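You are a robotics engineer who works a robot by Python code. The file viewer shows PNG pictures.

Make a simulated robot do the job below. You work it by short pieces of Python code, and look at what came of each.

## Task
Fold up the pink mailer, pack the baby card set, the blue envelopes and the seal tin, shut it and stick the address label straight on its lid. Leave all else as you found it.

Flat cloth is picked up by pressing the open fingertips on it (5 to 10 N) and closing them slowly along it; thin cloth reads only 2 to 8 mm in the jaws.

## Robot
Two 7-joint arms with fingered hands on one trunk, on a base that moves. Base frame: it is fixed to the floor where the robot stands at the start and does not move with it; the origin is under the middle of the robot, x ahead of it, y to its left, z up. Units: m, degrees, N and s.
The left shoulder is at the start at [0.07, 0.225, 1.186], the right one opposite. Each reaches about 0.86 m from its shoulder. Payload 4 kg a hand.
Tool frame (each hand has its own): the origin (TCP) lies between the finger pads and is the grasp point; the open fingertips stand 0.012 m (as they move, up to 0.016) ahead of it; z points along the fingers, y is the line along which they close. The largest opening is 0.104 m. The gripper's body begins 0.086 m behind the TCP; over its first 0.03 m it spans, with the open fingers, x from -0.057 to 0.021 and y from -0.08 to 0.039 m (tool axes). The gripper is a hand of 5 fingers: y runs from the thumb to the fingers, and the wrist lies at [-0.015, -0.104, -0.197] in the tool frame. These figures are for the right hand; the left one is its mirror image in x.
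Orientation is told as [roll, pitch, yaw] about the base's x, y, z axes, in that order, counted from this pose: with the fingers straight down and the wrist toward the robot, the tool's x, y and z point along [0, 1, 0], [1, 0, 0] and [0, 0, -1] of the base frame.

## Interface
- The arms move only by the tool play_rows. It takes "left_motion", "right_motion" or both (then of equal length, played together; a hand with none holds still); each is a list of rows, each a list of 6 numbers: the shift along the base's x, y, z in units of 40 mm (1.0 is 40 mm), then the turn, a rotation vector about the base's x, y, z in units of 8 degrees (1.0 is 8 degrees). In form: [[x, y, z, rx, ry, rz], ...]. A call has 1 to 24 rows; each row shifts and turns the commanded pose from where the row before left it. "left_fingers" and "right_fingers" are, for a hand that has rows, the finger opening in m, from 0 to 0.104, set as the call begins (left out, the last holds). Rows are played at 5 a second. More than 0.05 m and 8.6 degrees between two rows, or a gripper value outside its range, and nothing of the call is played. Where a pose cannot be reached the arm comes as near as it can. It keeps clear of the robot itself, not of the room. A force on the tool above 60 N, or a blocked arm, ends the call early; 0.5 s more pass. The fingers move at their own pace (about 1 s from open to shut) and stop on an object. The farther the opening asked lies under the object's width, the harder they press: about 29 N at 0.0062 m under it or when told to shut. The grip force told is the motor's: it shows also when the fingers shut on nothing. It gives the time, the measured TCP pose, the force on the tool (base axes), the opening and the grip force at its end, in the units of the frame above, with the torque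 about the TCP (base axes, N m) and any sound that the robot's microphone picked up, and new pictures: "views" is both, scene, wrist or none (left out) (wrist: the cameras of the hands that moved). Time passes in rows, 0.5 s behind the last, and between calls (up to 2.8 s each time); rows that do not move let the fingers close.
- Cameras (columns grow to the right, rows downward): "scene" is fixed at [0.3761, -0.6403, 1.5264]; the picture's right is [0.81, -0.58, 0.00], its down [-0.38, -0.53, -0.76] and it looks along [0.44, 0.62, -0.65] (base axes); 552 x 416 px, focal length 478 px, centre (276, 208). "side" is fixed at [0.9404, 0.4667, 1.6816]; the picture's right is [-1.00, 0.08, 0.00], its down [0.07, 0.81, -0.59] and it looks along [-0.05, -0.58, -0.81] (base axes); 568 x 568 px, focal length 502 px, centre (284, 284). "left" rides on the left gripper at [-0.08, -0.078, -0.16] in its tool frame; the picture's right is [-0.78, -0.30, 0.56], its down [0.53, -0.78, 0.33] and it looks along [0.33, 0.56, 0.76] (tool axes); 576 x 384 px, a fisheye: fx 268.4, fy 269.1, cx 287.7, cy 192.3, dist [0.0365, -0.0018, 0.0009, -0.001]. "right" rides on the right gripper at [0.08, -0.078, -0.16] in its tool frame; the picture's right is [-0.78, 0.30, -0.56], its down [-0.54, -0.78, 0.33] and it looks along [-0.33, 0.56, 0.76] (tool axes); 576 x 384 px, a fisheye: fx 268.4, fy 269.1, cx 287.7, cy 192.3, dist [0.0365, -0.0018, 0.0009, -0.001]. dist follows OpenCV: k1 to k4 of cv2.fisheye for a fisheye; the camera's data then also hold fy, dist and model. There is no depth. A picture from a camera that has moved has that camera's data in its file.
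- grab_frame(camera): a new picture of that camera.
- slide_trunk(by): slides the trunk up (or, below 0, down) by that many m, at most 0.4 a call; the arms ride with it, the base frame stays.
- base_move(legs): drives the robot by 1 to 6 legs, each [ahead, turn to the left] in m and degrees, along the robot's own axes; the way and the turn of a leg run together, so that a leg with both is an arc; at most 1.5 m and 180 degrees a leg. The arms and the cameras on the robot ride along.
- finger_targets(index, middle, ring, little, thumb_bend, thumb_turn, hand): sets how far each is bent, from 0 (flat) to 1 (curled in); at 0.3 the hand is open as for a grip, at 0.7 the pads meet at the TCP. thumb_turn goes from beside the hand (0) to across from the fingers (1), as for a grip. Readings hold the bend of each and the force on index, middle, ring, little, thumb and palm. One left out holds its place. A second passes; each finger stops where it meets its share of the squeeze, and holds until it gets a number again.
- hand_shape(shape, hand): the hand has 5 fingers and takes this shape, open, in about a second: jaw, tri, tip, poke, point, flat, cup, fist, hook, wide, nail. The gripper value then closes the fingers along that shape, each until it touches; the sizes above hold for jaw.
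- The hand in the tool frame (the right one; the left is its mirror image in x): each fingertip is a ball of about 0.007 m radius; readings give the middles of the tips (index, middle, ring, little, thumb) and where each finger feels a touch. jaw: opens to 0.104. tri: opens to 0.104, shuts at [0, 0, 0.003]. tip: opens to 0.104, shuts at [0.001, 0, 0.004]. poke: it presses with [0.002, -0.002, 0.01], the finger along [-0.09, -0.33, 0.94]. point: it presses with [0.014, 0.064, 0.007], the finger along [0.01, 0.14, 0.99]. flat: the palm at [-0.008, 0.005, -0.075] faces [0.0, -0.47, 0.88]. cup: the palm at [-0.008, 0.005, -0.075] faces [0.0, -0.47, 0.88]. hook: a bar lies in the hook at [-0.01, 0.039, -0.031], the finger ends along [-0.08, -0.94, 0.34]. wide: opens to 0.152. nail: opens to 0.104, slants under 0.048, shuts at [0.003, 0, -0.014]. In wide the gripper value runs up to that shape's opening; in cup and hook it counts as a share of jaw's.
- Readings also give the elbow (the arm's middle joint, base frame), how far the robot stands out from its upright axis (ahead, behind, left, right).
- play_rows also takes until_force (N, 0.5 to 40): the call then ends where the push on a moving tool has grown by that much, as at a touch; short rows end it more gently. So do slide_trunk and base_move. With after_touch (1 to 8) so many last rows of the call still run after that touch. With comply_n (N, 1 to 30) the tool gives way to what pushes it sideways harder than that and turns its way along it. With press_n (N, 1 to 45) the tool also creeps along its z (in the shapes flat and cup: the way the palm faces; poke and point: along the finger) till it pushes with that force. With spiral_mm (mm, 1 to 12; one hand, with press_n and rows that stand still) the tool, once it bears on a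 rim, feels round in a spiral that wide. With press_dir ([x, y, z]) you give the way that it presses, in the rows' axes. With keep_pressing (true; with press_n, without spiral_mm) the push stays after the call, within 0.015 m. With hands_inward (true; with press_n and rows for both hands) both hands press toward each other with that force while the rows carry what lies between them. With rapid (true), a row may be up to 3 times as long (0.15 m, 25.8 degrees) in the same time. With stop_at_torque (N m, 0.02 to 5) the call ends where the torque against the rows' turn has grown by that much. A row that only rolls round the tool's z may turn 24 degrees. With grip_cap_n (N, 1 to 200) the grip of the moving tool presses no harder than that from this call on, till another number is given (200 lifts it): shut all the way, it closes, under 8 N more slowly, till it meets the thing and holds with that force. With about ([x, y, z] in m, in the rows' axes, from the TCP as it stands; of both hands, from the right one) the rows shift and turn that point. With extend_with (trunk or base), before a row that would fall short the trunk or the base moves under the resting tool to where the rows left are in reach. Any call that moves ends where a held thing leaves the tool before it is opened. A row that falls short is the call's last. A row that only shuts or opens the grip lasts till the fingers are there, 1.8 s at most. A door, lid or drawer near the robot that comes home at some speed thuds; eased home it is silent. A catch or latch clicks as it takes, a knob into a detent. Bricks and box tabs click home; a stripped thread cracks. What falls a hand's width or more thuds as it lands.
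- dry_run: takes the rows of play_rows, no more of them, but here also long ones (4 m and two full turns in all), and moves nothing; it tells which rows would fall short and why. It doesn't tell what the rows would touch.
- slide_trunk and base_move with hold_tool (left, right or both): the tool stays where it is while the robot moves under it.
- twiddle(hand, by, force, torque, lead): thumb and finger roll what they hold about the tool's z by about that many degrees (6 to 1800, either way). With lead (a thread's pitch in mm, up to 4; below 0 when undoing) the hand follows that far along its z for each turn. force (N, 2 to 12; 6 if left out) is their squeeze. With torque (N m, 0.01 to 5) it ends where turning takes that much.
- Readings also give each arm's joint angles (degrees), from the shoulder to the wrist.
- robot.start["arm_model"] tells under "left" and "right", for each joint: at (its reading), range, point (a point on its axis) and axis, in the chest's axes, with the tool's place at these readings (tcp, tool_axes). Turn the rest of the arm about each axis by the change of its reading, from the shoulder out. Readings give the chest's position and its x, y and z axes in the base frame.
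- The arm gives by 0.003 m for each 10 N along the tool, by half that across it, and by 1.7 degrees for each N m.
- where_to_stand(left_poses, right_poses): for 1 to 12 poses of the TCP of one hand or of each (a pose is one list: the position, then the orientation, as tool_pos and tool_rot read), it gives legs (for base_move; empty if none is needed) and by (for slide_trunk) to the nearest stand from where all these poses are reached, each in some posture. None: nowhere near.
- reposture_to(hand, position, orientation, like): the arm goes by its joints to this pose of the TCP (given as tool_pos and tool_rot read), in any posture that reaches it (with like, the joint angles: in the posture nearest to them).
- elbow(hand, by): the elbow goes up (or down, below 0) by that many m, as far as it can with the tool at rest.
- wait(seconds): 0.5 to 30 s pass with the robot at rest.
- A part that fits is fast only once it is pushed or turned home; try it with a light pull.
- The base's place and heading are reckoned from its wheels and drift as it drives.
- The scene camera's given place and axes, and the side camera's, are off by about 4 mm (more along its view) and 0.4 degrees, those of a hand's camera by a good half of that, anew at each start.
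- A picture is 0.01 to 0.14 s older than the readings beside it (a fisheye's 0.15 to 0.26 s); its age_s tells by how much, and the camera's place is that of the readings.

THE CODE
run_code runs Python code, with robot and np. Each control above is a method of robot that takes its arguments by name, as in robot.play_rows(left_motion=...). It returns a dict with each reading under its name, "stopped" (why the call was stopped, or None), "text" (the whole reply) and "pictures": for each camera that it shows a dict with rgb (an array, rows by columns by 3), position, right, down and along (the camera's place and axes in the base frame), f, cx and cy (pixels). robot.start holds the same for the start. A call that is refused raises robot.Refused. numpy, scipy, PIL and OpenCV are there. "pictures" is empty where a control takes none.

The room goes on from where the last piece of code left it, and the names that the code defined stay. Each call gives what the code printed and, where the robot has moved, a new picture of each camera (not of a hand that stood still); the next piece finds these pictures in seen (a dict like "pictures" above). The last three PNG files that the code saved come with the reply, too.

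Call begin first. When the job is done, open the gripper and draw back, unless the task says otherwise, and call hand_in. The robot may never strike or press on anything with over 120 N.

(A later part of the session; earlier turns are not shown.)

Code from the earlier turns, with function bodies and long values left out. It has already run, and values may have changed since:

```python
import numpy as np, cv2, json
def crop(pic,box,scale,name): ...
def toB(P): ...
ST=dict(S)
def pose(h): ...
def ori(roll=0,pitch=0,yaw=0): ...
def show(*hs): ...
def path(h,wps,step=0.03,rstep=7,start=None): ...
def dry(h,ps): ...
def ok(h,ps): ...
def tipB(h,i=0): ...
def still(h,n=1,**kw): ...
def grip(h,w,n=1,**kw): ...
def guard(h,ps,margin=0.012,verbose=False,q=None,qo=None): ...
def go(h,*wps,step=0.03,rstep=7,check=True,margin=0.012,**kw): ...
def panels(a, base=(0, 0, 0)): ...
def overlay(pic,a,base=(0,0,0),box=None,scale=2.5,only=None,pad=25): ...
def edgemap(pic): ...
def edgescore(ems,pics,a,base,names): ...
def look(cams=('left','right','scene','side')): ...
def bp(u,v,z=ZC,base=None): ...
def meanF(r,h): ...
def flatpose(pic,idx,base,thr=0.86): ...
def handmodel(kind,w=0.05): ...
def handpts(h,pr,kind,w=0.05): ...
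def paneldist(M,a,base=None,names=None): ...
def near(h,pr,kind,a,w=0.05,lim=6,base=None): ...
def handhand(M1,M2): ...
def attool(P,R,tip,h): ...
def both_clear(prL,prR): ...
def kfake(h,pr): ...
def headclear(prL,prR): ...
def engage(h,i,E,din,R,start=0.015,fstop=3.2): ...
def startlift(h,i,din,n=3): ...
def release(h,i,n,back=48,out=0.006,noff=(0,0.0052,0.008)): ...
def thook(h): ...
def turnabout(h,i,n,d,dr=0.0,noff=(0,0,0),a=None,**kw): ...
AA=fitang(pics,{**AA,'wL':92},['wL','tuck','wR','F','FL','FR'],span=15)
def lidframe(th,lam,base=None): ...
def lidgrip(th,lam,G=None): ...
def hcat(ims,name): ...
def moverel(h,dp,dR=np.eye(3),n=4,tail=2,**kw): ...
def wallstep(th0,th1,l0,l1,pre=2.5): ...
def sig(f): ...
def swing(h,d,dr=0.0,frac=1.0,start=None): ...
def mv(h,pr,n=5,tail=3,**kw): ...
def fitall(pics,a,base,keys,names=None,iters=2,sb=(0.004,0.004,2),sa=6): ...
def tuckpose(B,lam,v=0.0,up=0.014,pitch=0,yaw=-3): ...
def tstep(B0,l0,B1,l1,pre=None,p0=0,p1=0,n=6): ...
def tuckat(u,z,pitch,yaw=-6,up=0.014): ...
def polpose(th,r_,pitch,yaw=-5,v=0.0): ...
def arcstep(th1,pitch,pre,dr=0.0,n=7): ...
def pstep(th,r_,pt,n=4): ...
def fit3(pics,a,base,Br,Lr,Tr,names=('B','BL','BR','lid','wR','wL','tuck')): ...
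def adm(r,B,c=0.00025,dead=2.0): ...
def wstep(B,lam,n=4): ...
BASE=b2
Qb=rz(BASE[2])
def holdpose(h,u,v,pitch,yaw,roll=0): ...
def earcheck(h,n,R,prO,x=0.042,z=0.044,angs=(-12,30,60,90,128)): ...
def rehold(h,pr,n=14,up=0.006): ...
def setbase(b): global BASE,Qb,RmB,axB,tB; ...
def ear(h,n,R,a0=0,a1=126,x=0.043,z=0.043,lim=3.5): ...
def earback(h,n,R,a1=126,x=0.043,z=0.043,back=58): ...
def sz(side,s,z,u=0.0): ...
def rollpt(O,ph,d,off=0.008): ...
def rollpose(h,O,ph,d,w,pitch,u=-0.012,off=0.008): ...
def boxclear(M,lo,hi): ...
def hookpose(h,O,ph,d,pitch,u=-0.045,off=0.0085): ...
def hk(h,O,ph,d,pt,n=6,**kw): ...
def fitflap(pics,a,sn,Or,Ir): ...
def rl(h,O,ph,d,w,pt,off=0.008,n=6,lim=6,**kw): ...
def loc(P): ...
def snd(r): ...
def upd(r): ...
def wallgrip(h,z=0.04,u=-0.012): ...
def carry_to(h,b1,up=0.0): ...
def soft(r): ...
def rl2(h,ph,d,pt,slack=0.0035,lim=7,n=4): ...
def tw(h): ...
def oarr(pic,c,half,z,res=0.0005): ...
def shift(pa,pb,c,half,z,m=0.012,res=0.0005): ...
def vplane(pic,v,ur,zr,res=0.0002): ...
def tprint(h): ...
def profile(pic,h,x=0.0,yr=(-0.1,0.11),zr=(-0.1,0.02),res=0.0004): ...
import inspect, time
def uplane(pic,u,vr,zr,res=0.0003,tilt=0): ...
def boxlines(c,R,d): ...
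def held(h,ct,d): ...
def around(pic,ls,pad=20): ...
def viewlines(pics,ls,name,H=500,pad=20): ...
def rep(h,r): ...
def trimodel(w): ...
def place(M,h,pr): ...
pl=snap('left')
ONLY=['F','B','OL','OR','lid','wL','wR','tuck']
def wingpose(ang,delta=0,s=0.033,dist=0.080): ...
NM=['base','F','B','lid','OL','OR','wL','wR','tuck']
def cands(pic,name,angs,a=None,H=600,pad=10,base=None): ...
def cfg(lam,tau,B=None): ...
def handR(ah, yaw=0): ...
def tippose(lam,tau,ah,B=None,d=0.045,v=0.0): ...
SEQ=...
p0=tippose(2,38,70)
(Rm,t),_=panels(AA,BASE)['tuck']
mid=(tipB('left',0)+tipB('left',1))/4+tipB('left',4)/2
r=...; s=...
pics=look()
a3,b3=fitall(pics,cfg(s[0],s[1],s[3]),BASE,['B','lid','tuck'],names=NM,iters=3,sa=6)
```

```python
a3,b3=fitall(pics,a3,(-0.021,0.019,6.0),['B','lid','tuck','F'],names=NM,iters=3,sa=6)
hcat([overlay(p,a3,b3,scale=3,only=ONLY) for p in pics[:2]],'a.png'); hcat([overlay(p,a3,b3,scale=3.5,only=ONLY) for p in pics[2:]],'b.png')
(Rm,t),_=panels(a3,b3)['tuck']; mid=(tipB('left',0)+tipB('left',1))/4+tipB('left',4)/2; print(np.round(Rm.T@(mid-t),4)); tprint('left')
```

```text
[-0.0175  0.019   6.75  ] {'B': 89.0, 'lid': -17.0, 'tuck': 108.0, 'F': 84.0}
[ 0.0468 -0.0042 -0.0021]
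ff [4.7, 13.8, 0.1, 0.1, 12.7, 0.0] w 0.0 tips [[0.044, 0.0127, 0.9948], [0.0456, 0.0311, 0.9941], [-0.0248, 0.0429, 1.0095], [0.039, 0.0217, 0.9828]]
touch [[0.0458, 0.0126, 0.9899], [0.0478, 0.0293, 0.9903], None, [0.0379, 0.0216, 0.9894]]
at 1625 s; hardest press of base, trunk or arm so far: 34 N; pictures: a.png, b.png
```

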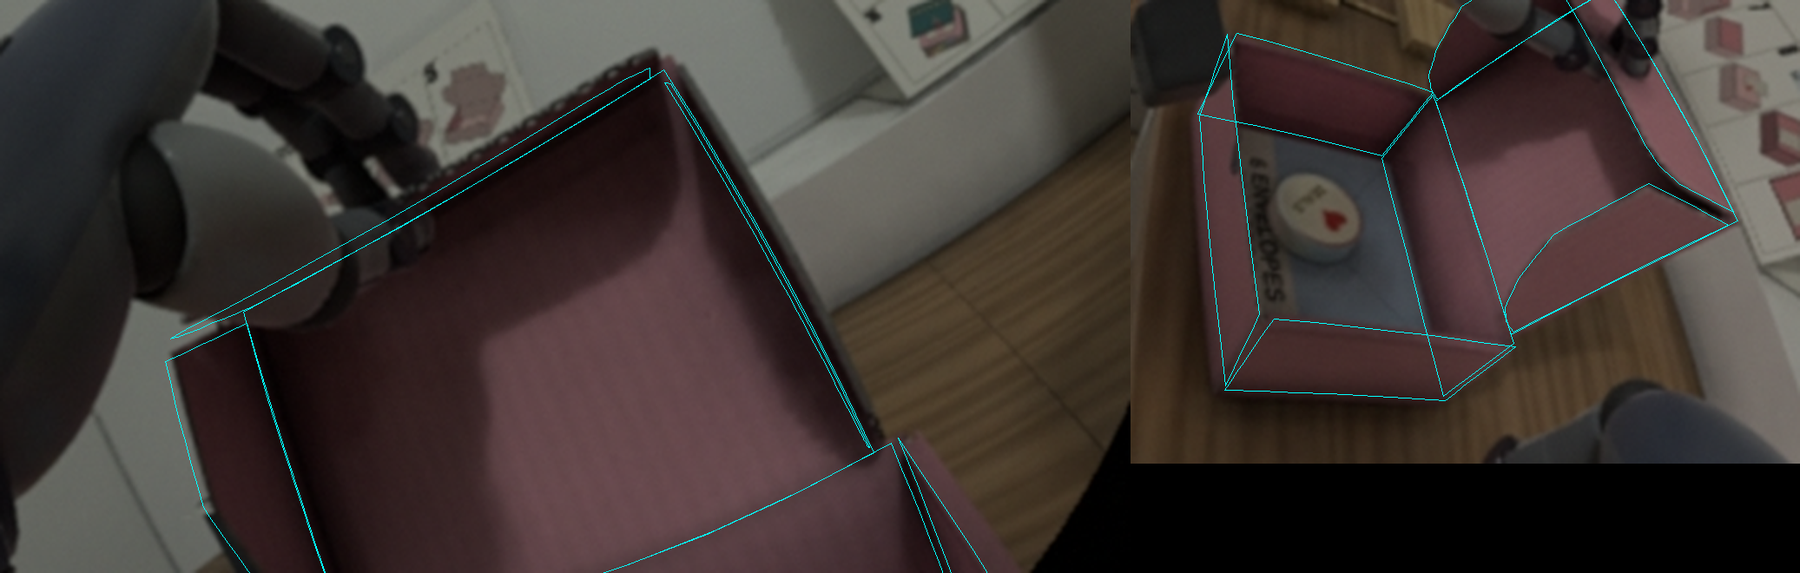

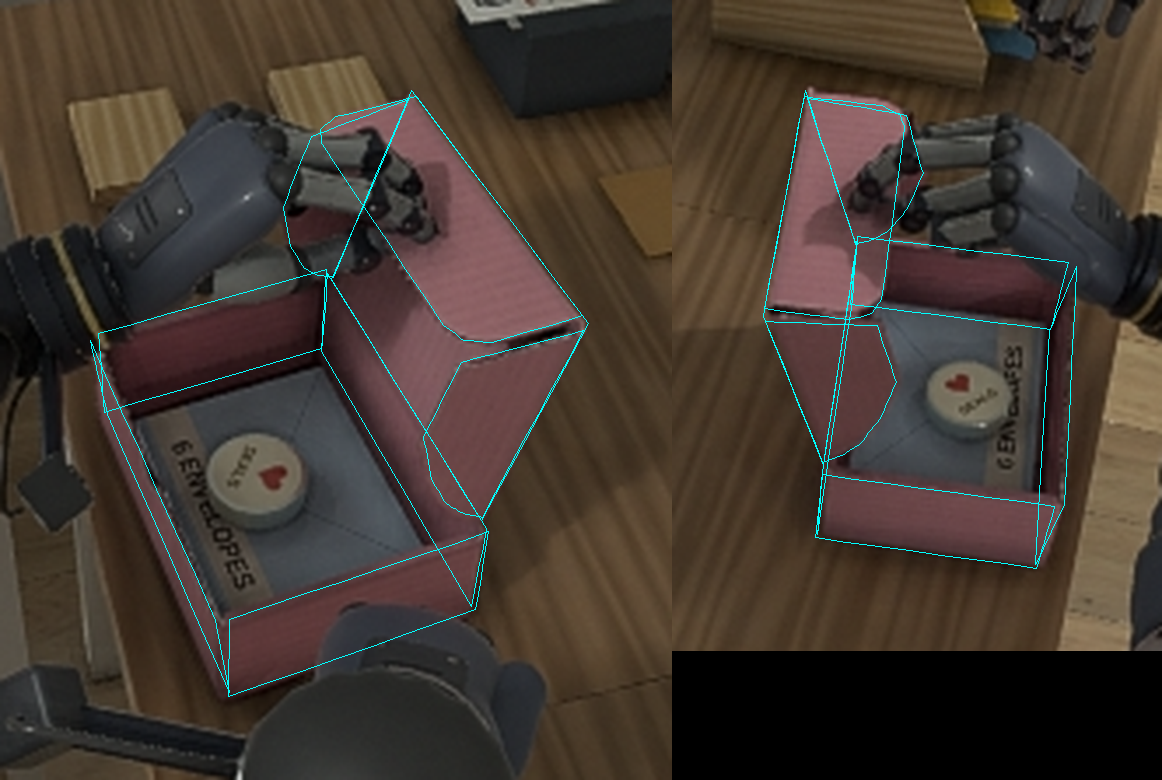

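```python
crop(pics[1],(180,0,420,180),6,'a.png'); crop(pics[2],(220,230,380,380),6,'b.png'); crop(pics[3],(290,200,420,320),7,'c.png')
```

```text
at 1625 s; hardest press of base, trunk or arm so far: 34 N; pictures: a.png, b.png, c.png
```

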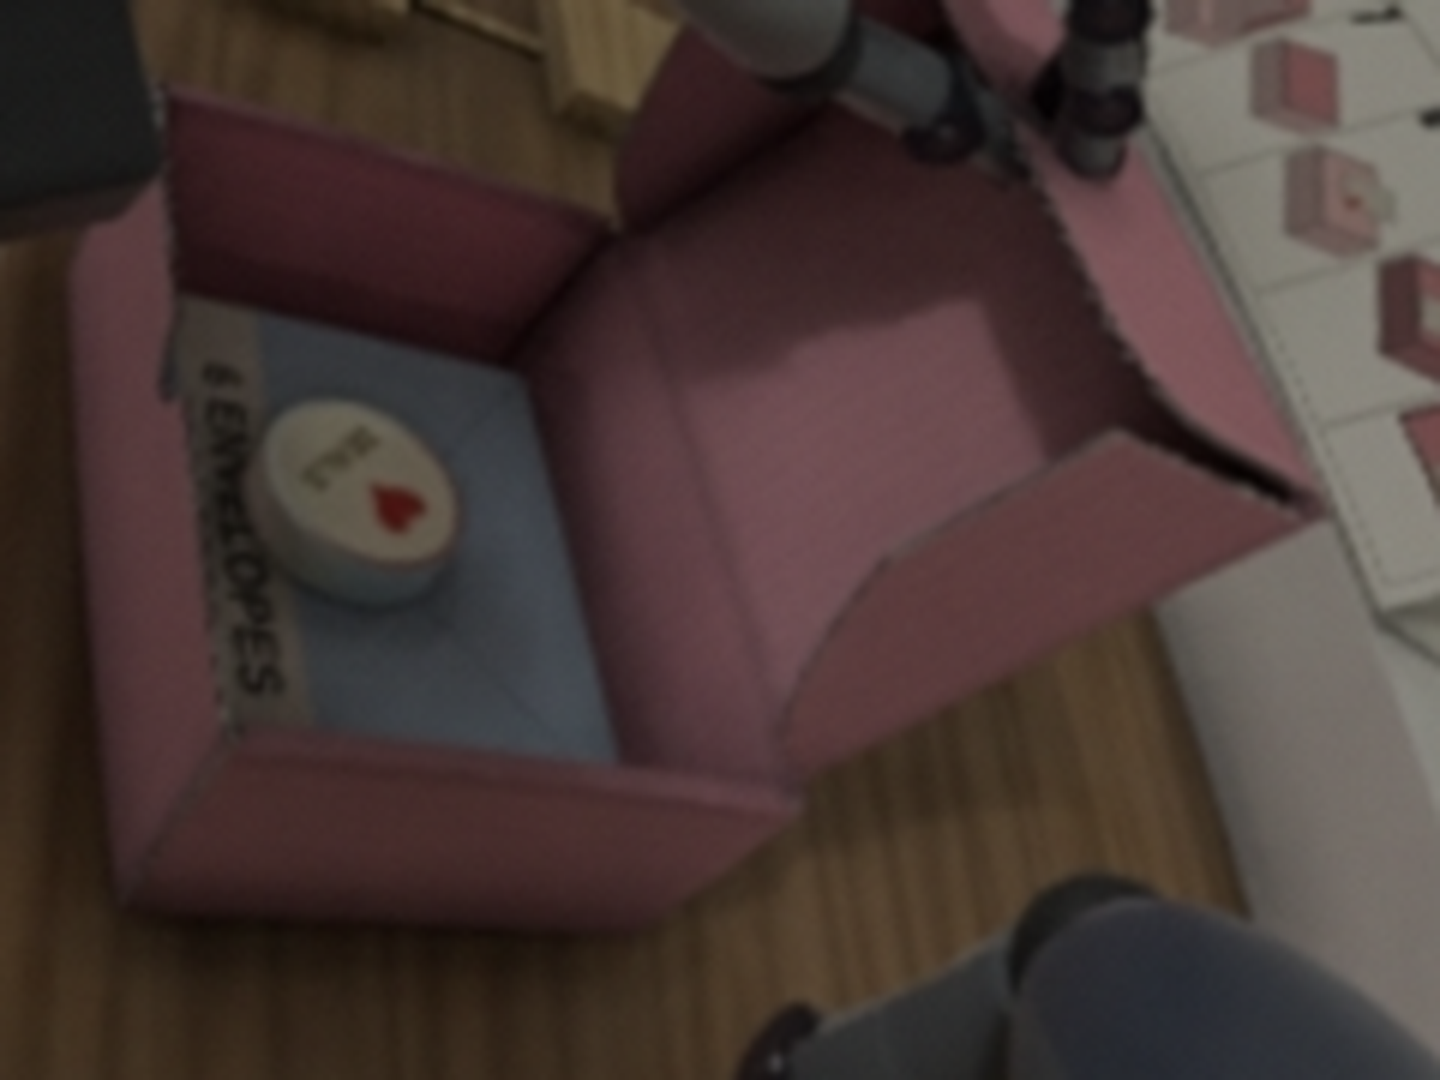

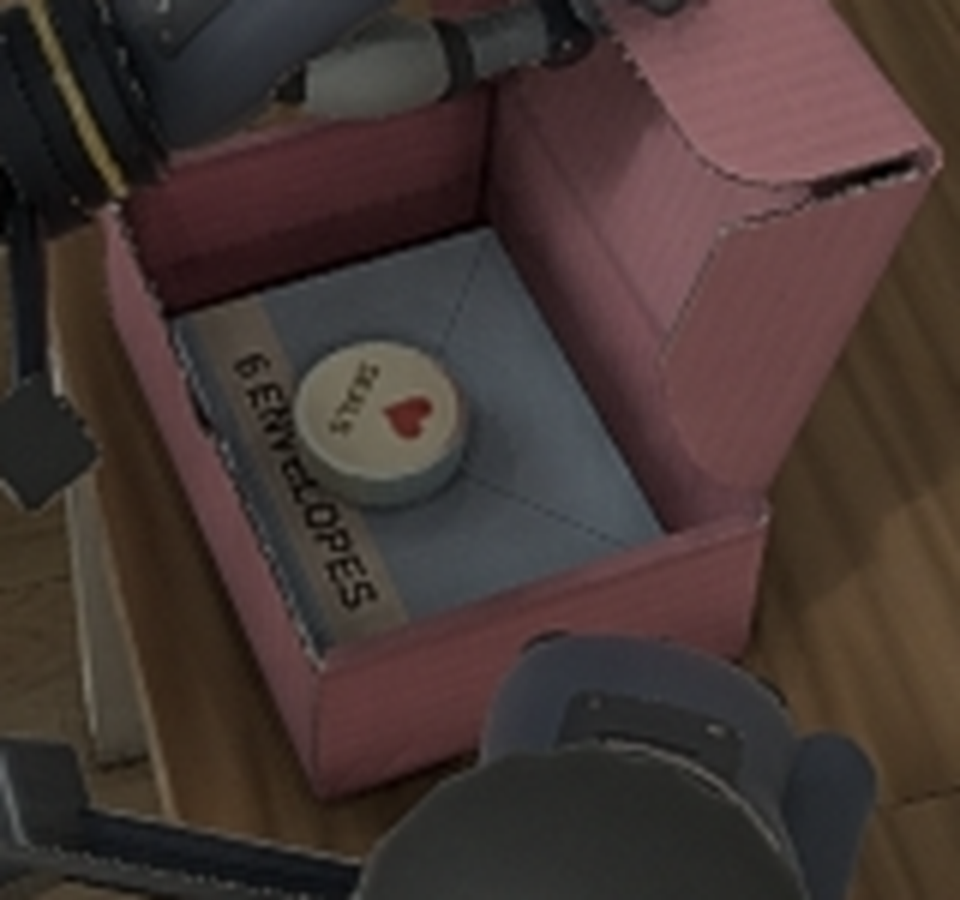

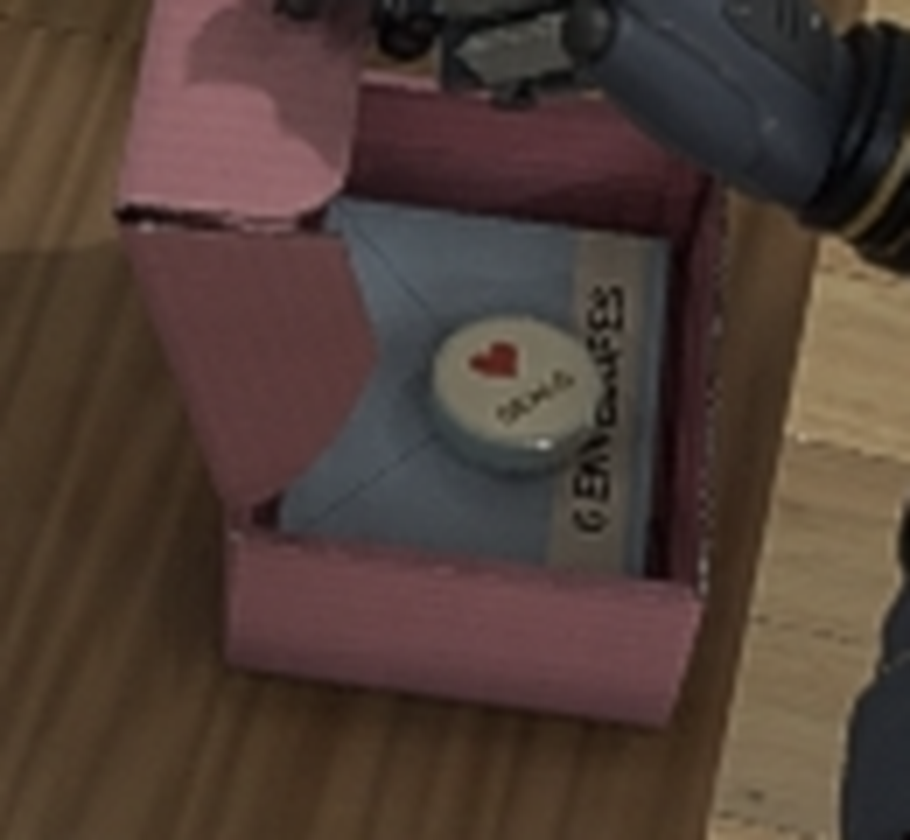

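```python
from scipy.optimize import minimize
def fittray(pics,a,b0,rng=(0.01,0.006,3),names=('F','OL','OR')):
    ems=[np.minimum(edgemap(p),0.7) for p in pics]; best=[]
    for du in np.arange(-rng[0],rng[0]+1e-6,0.002):
        for dv in np.arange(-rng[1],rng[1]+1e-6,0.002):
            for da in np.arange(-rng[2],rng[2]+1e-6,1.5):
                b=(b0[0]+du,b0[1]+dv,b0[2]+da); best.append((edgescore(ems,pics,a,b,list(names)),b))
    b=np.array(max(best)[1]); sc=np.array([0.001,0.001,0.5])
    r=minimize(lambda x:-edgescore(ems,pics,a,tuple(b+x*sc),list(names)),np.zeros(3),method='Nelder-Mead',options=dict(initial_simplex=np.vstack([np.zeros(3),np.eye(3)]),xatol=0.1,fatol=1e-5))
    b=tuple(float(x) for x in b+r.x*sc); print('tray',np.round(b,4),round(-r.fun,3)); return b
def fitlid(pics,a,b,keys=('B','lid','tuck'),names=('lid','tuck','wL','wR'),sa=6):
    ems=[np.minimum(edgemap(p),0.7) for p in pics]; best=[]
    def mk(x):
        o=dict(a); lam=a['B']+a['lid']+x[1]; o['B']=a['B']+x[0]; o['lid']=lam-o['B']; o['tuck']=a['tuck']+x[2]; return o
    for x0 in (-4,-2,0,2):
        for x1 in np.arange(-sa,sa+0.1,1.5):
            for x2 in np.arange(-sa,sa+0.1,3): best.append((edgescore(ems,pics,mk((x0,x1,x2)),b,list(names)),(x0,x1,x2)))
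    x=np.array(max(best)[1],float)
    r=minimize(lambda y:-edgescore(ems,pics,mk(y),b,list(names)),x,method='Nelder-Mead',options=dict(initial_simplex=x+np.vstack([np.zeros(3),np.eye(3)]),xatol=0.1,fatol=1e-5))
    o={k:float(v) for k,v in mk(r.x).items()}; print('B %.1f lam %.1f tuck %.1f'%(o['B'],o['B']+o['lid'],o['tuck']),round(-r.fun,3)); return o
t0=time.time(); a3['F']=90; b3=fittray(pics[1:],a3,(-0.02,0.019,6.0)); a3=fitlid(pics[1:],a3,b3); print(time.time()-t0)
hcat([overlay(p,a3,b3,scale=3.5,only=ONLY) for p in pics[1:]],'b.png')
```

```text
tray [-0.0233  0.0143  5.6261] 435.144
B 88.6 lam 70.9 tuck 103.4 515.802
2.196383476257324
at 1625 s; hardest press of base, trunk or arm so far: 34 N; pictures: b.png
```

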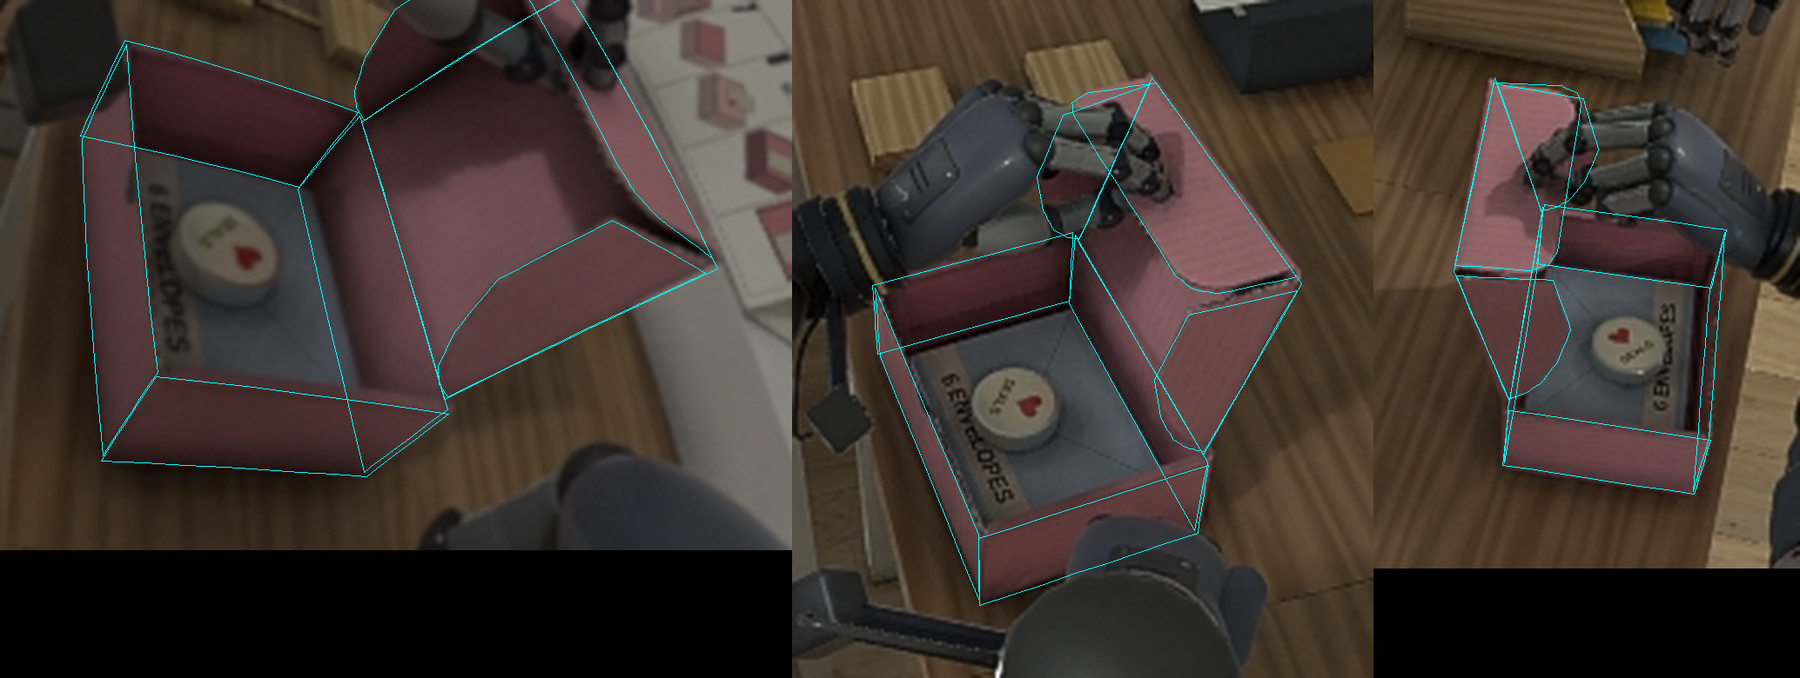

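```python
AA.update(a3); setbase(b3)
(Rm,t),_=panels(AA,BASE)['tuck']; mid=(tipB('left',0)+tipB('left',1))/4+tipB('left',4)/2; print(np.round(Rm.T@(mid-t),4))
S2=[(72,90,159,89),(78,84,161,89),(86,80,164,89.5),(95,78,168,90),(104,77,172,90)]
ps=path('left',[tippose(*s,d=0.046) for s in S2],0.02,5); print(guard('left',ps,verbose=True),dry('left',ps)[:300])
r=soft(mv('left',tippose(*S2[0],d=0.046),n=5,tail=3)); rep('left',r)
r=grip('left',0.0,5,grip_cap_n=6); rep('left',r)
for s in S2[1:3]:
    r=soft(mv('left',tippose(*s,d=0.046),n=5,tail=3)); print(s,end=' '); rep('left',r)
pics=look(); b3=fittray(pics[1:],AA,BASE); a3=fitlid(pics[1:],cfg(s[0],s[1],s[3]),b3)
hcat([overlay(p,a3,b3,scale=3.5,only=ONLY) for p in pics[1:]],'b.png'); show('left')
```

```text
[0.0435 0.0011 0.0014]
clearance 0.106 ('cam', 'right palm', 1) of 8 err 0.0000 q [  35   25 -109  110  -90 -112   94] elb [-0.2  0.3  1. ]
True every row is in reach
left fingertips at the last pose, as now bent (base frame): [[0.7, -0.219, 0.991], [0.707, -0.202, 0.991], [0.644, -0.167, 0.992], [0.642, -0.154, 0.99], [0.7, -0.21, 0.978]]
[0.036  0.0215 0.9989] F [0.3 0.9 1.6] M [ 0.02 -0.03 -0.02] [4.8, 8.6, 0.0, 0.0, 11.6, 0.0]
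[0.036  0.0218 0.9989] F [0.2 1.  1.6] M [ 0.04 -0.06  0.  ] [2.1, 5.5, 0.0, 0.0, 5.9, 0.1]
(78, 84, 161, 89) [0.021  0.0183 1.0045] F [0.3 0.3 0.8] M [ 0.04 -0.03  0.  ] [1.8, 5.0, 0.1, 0.1, 5.7, 0.1]
(86, 80, 164, 89.5) [0.0039 0.0172 1.0038] F [-0.1  0.3  0.8] M [-0.   -0.04  0.01] [1.8, 4.9, 0.0, 0.0, 6.0, 0.1]
tray [-0.0231  0.0138  5.7239] 487.759
B 89.0 lam 85.8 tuck 80.6 513.884
left p [0.0039 0.0172 1.0039] rpy [  0.3 -74.    5.3] F [-0.2 -0.6  1.1] w 0.0 ff [1.7, 4.9, 0.0, 0.0, 6.1, 0.0] q [ 29  29 -93 116 -83 -97  91]
at 1632 s; hardest press of base, trunk or arm so far: 34 N; pictures: scene, left, side, b.png
```

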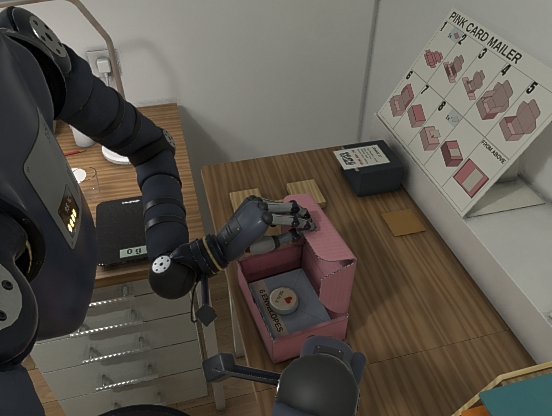

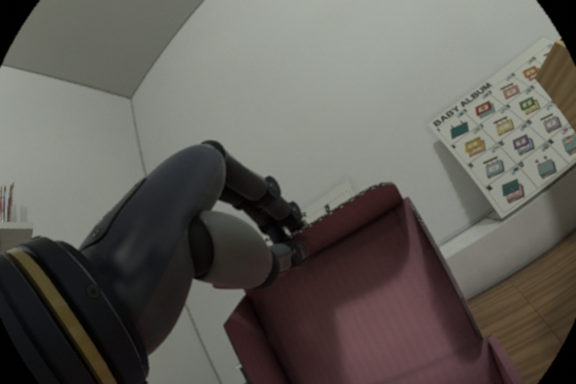

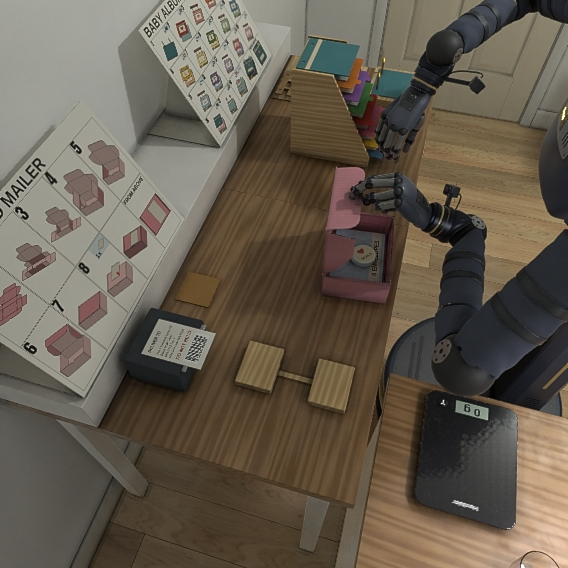

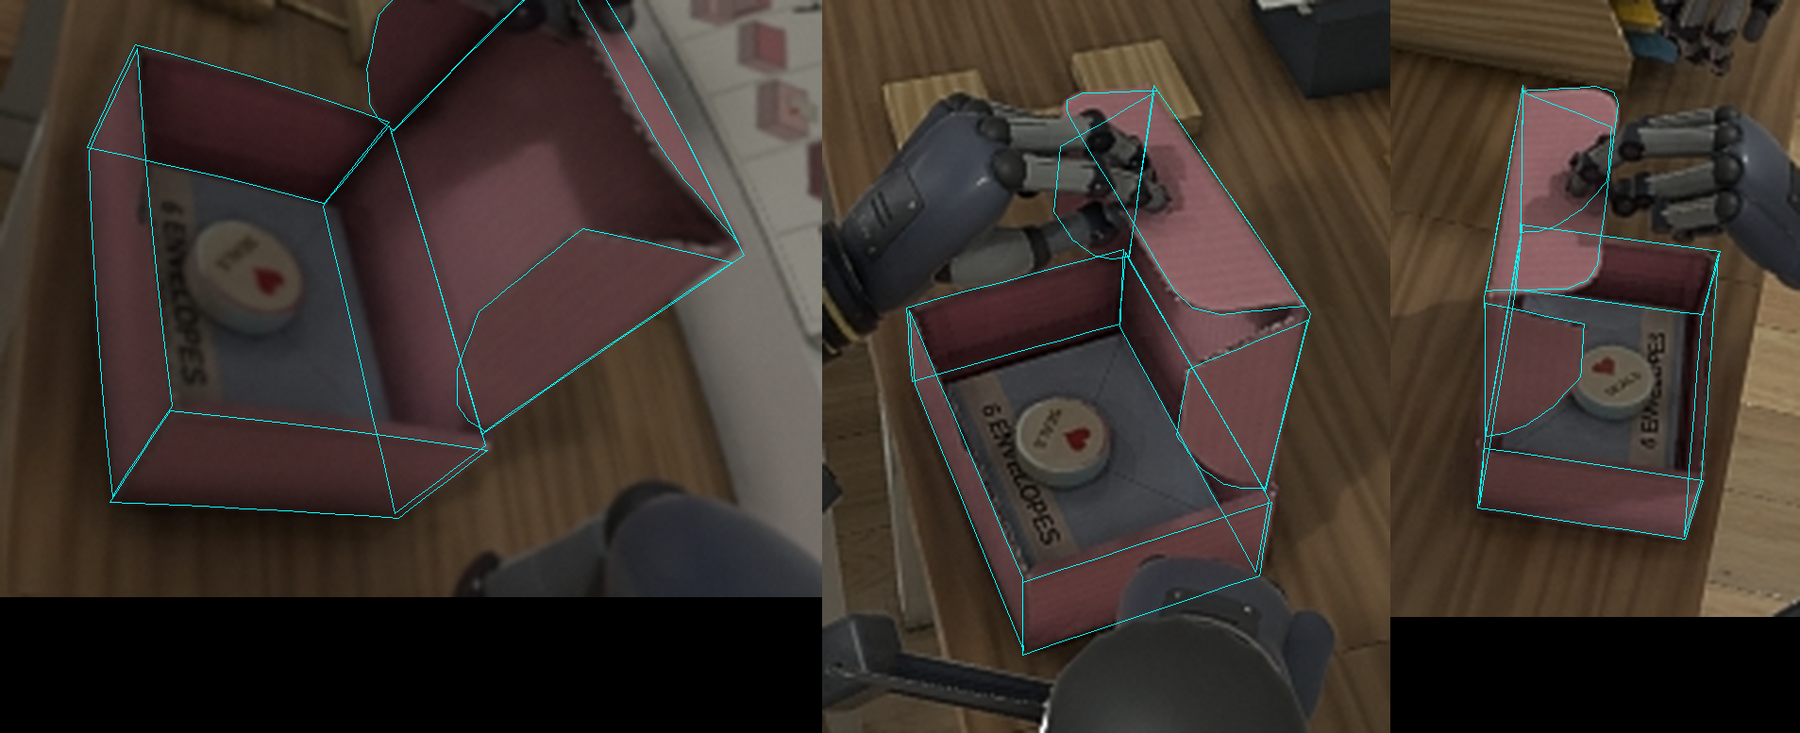

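```python
AA.update(a3); setbase(b3)
S3=[(95,79,170,90),(103,78,175,90),(110,78,180,90),(117,77,185,90)]
for s in S3:
    pr=tippose(*s,d=0.046); ps=path('left',[pr],0.005,3)
    if not (guard('left',ps,0.03,verbose=True) and ok('left',ps)): break
    r=soft(mv('left',pr,n=5,tail=3)); print(s,end=' '); rep('left',r); sl=s; print(np.round(ST['left_joint angles']),np.round(toB(np.array(ST['left_elbow'])),3))
pics=look(); b3=fittray(pics[1:],AA,BASE); a3=fitlid(pics[1:],cfg(sl[0],sl[1],sl[3]),b3)
hcat([overlay(p,a3,b3,scale=3.5,only=ONLY) for p in pics[1:]],'b.png'); show('left')
```

```text
clearance 0.126 ('cam', 'right palm', 0) of 6 err 0.0002 q [  27   28  -96  112  -92 -100   94] elb [-0.23  0.31  0.99]
(95, 79, 170, 90) [-0.0193  0.0135  0.9993] F [0.1 0.2 0. ] M [0.06 0.   0.  ] [1.5, 5.0, 0.1, 0.1, 5.9, 0.0]
[ 24.  28. -93. 112. -94. -98.  93.] [-0.243  0.312  0.983]
clearance 0.113 ('wrist', 'table', 4) of 5 err 0.0002 q [  23   27  -95  107 -100 -101   96] elb [-0.25  0.31  0.98]
(103, 78, 175, 90) [-0.0359  0.0121  0.9905] F [ 0.  -0.9  1.3] M [ 0.03 -0.04  0.  ] [1.6, 5.3, 0.1, 0.0, 6.0, 0.1]
[  21.   27.  -92.  107. -101.  -99.   97.] [-0.258  0.31   0.974]
clearance 0.099 ('wrist', 'table', 4) of 5 err 0.0002 q [  20   26  -94  102 -107 -102   99] elb [-0.26  0.3   0.97]
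(110, 78, 180, 90) [-0.0509  0.0102  0.9771] F [-0.7  0.6  1. ] M [ 0.02 -0.06  0.02] [1.7, 5.4, 0.0, 0.1, 6.2, 0.0]
[  17.   26.  -91.  101. -109. -100.  100.] [-0.273  0.302  0.966]
clearance 0.085 ('wrist', 'table', 4) of 5 err 0.0001 q [  16   24  -92   96 -114 -103  103] elb [-0.28  0.29  0.96]
(117, 77, 185, 90) [-0.0637  0.0101  0.9684] F [ 0.3 -0.6  0.3] M [ 0.06 -0.06  0.01] [1.4, 5.0, 0.0, 0.1, 5.9, 0.1]
[  14.   24.  -88.   96. -116. -101.  104.] [-0.287  0.295  0.959]
tray [-0.0239  0.0157  5.9461] 431.377
B 85.8 lam 119.5 tuck 71.3 514.221
left p [-0.0637  0.0101  0.9685] rpy [-177.2  -85.1 -177.2] F [0.5 0.  0.6] w 0.0 ff [1.4, 5.0, 0.1, 0.0, 5.8, 0.1] q [  14   24  -88   96 -116 -101  104]
at 1639 s; hardest press of base, trunk or arm so far: 34 N; pictures: scene, left, side, b.png
```

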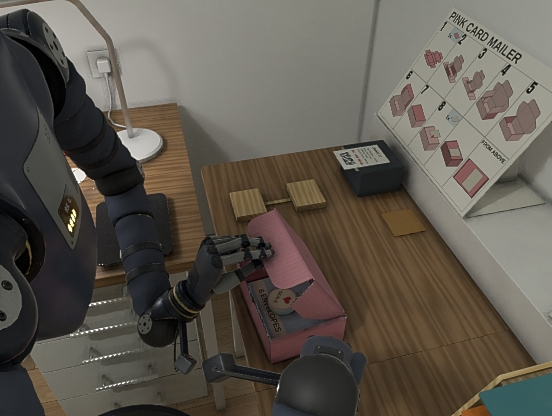

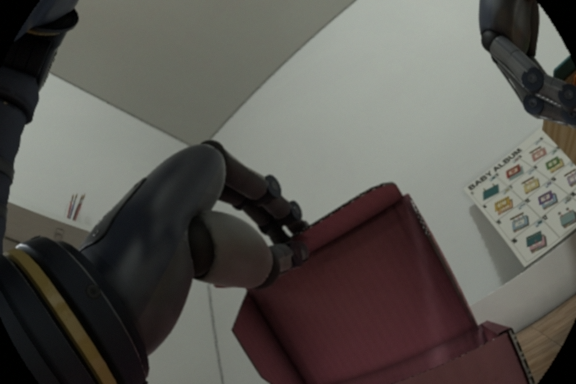

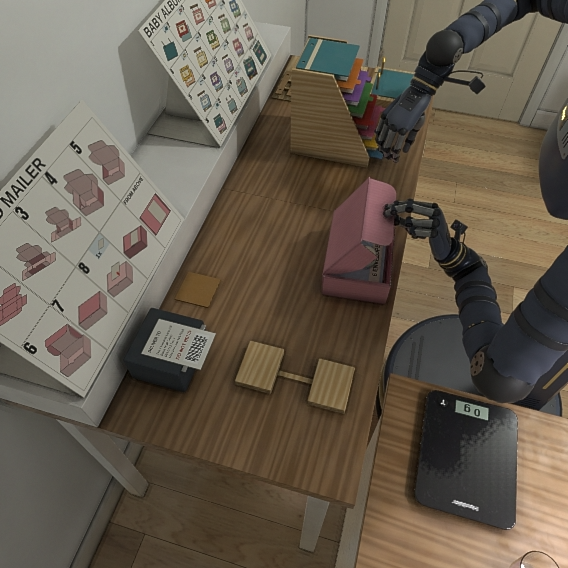

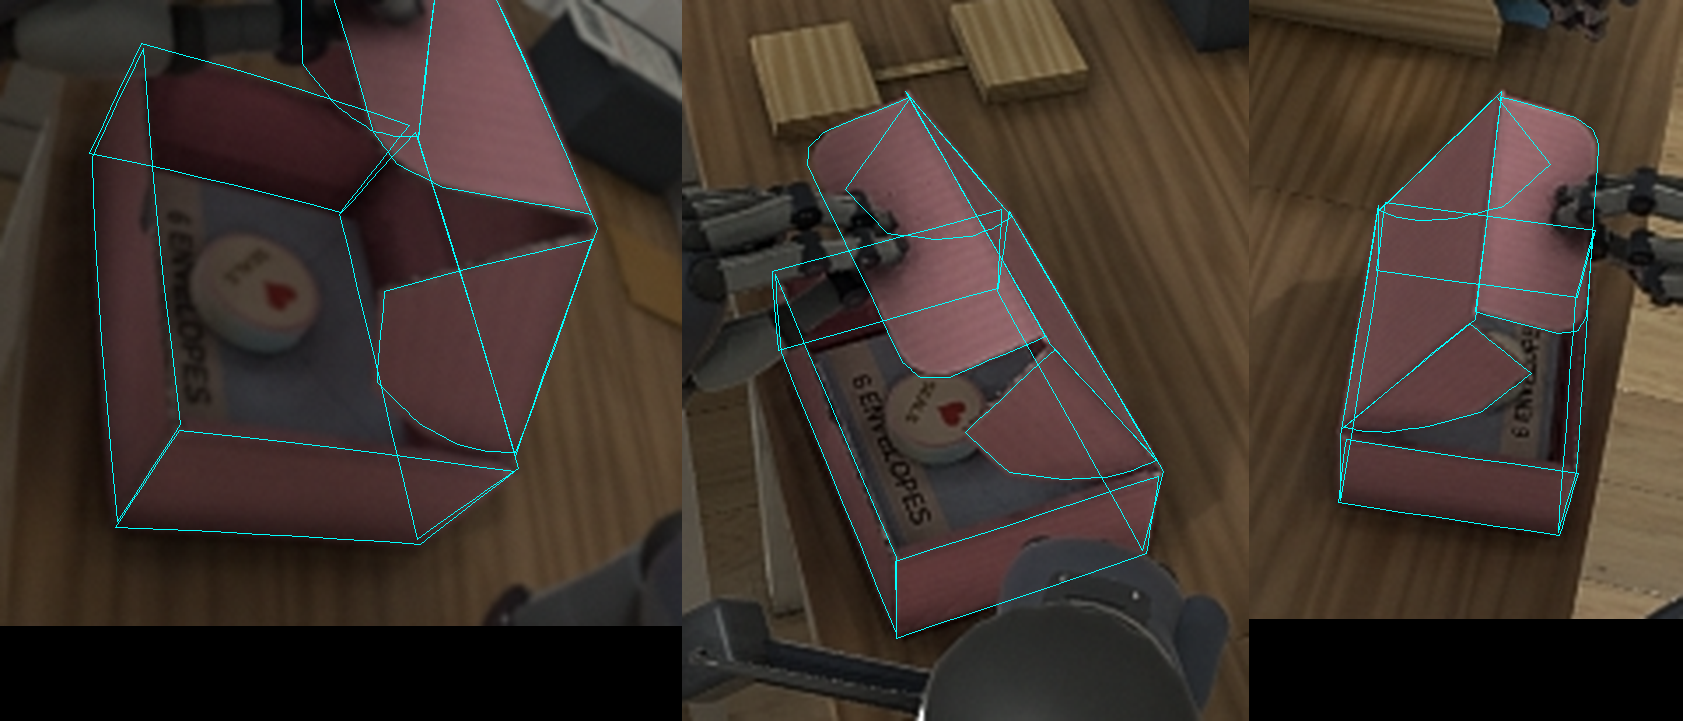

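```python
setbase(b3)
for s in [(108,77,178,89),(99,77,171,89),(92,77,166,89)]:
    r=soft(mv('left',tippose(*s,d=0.046),n=5,tail=2)); print(s,end=' '); rep('left',r)
grip('left',0.05,5); p,R=pose('left'); go('left',(p-R[:,2]*0.04,None),step=0.01)
pics=look(); b3=fittray(pics[1:],AA,BASE); a3=fitlid(pics[1:],cfg(90,76,89),b3,sa=12)
hcat([overlay(p,a3,b3,scale=3.5,only=ONLY) for p in pics[1:]],'b.png'); show('left')
```

```text
(108, 77, 178, 89) [-0.0463  0.014   0.9824] F [ 0.2 -0.5  0.8] M [0.03 0.   0.03] [1.3, 5.0, 0.0, 0.1, 5.7, 0.1]
(99, 77, 171, 89) [-0.0269  0.0152  0.9938] F [-0.2 -0.   1. ] M [ 0.05  0.   -0.06] [1.2, 5.1, 0.1, 0.0, 5.5, 0.0]
(92, 77, 166, 89) [-0.0108  0.0173  1.0033] F [0.1 0.  0.6] M [-0.    0.01 -0.01] [1.2, 4.8, 0.0, 0.0, 5.4, 0.1]
tray [-0.0237  0.0167  5.6173] 478.338
B 87.4 lam 93.5 tuck 71.3 517.574
left p [-0.0504  0.0131  1.0121] rpy [ -0.1 -76.    6. ] F [ 0.7 -0.4 -1.2] w 0.0499 ff [0.0, 0.1, 0.0, 0.1, 0.0, 0.0] q [ 12  28 -84 120 -98 -89  88]
at 1648 s; hardest press of base, trunk or arm so far: 34 N; pictures: scene, left, side, b.png
```

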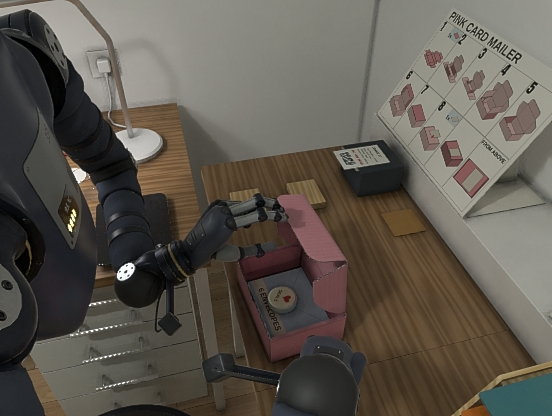

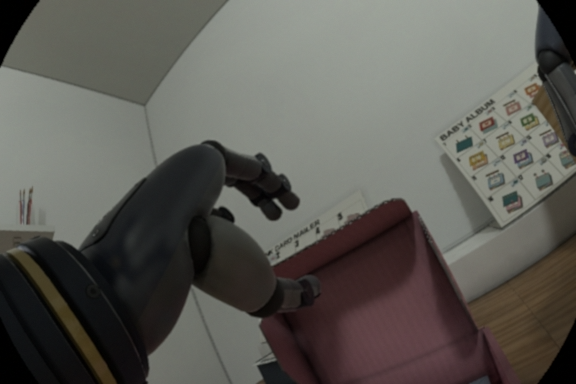

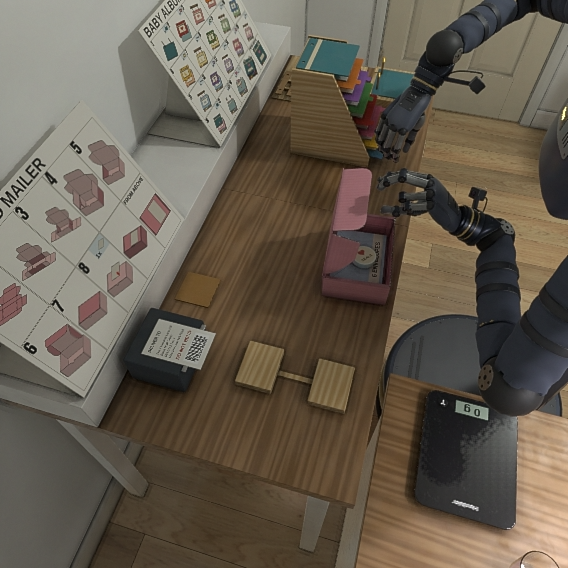

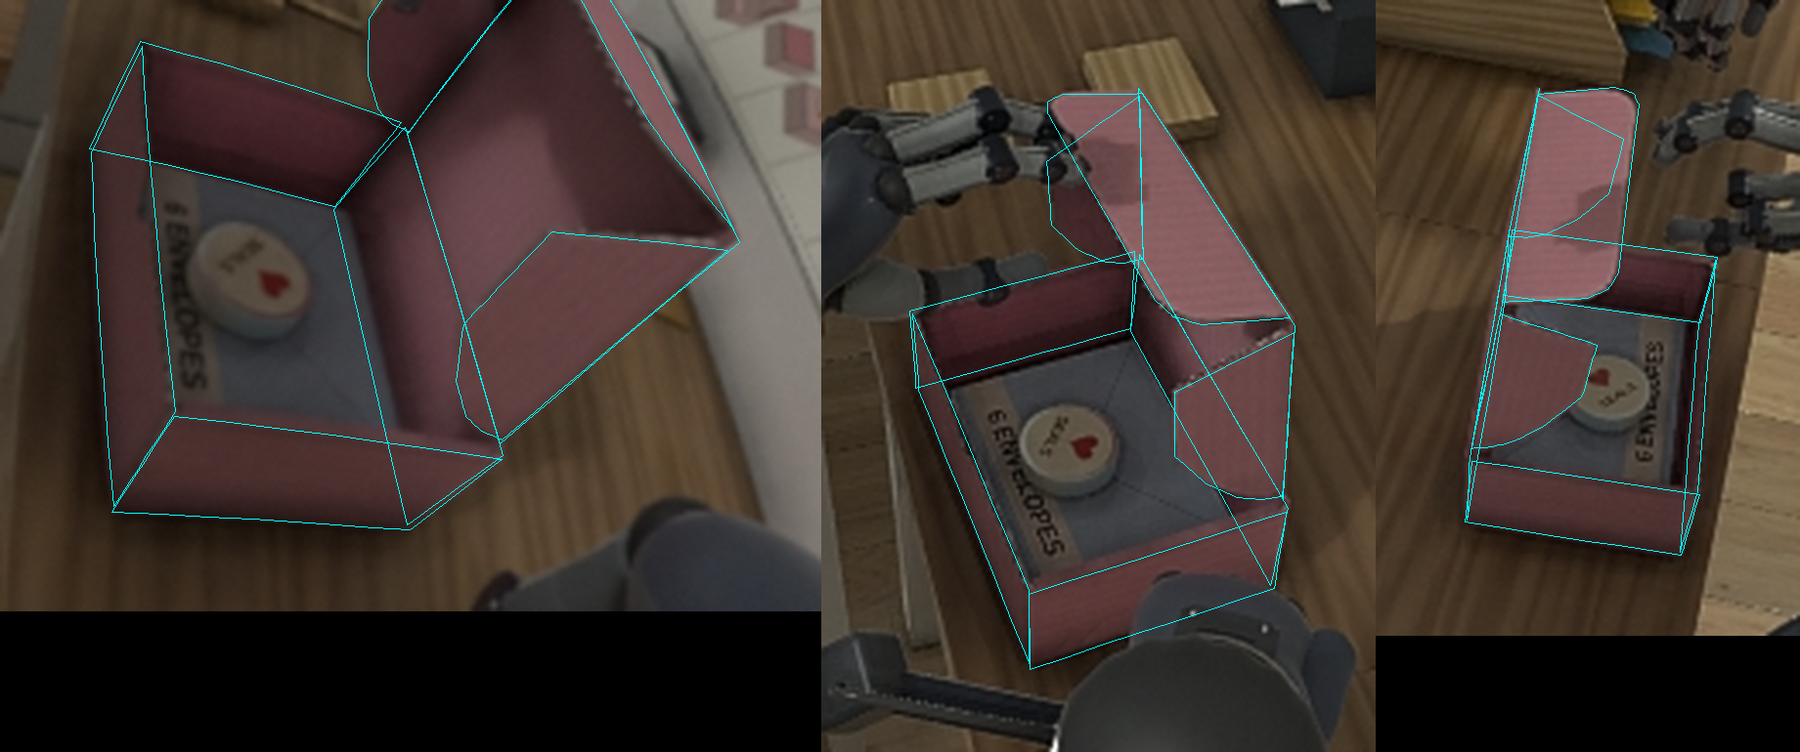

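```python
AA.update(a3); setbase(b3)
Rf=Qb@ori(0,4,0); Pf=bp(-0.0655,0.03,0.851)
print(paneldist(place(trimodel(0.024),'left',(Pf,Rf)),AA))
grip('left',0.024,3,grip_cap_n=12)
p,R=pose('left')
r=go('left',([-0.085,0.04,1.02],handR(140)),([-0.095,0.045,0.98],handR(105)),(Pf+[0,0,0.06],Rf),step=0.02,rstep=6); show('left')
r=go('left',(Pf,Rf),step=0.006,until_force=1.5); r=still('left',2); rep('left',r)
pl=look(('left',))[0]; overlay(pl,AA,BASE,scale=3,only=ONLY).save('a.png')
```

```text
{'base': (np.float64(35.9), 'I3.0'), 'F': (np.float64(10.2), 'I3.0'), 'FL': (np.float64(29.9), 'L2.0'), 'FR': (np.float64(107.4), 'I2.0'), 'B': (np.float64(78.1), 'M1.0'), 'BL': (np.float64(53.4), 'M1.7'), 'BR': (np.float64(115.0), 'I1.8'), 'lid': (np.float64(75.2), 'M1.0'), 'tuck': (np.float64(65.9), 'P0.2'), 'wL': (np.float64(31.5), 'P0.0'), 'OL': (np.float64(29.9), 'L2.0'), 'IL': (np.float64(26.6), 'L2.0'), 'wR': (np.float64(102.9), 'P0.0'), 'OR': (np.float64(109.7), 'I1.8'), 'IR': (np.float64(104.2), 'I1.8')}
DRY: left hand would fall short: row 4, 5, 6, 7, 8, 9, 10, 11, 12, 13, 14, 15 (row 4: the arm would meet the robot's body; short by 0.005 m and 3.0 degrees; another posture of the arm reaches the last pose; with extend_with the robot looks for a place from which the rows are in reach)
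left fingertips at the last pose, as now bent (base frame): [[0.675, -0.176, 0.907], [0.68, -0.16, 0.907], [0.663, -0.139, 0.969], [0.666, -0.128, 0.975], [0.641, -0.158, 0.911]]
Traceback (most recent call last):
  File "code212", line 6, in <module>
    r=go('left',([-0.085,0.04,1.02],handR(140)),([-0.095,0.045,0.98],handR(105)),(Pf+[0,0,0.06],Rf),step=0.02,rstep=6); show('left')
  File "code37", line 32, in go
    if check and not (guard(h,ps,margin) and ok(h,ps)): raise RuntimeError('not reachable or too close')
                                                        ^^^^^^^^^^^^^^^^^^^^^^^^^^^^^^^^^^^^^^^^^^^^^^^^
RuntimeError: not reachable or too close
at 1649 s; hardest press of base, trunk or arm so far: 34 N; pictures: scene, left, side
```

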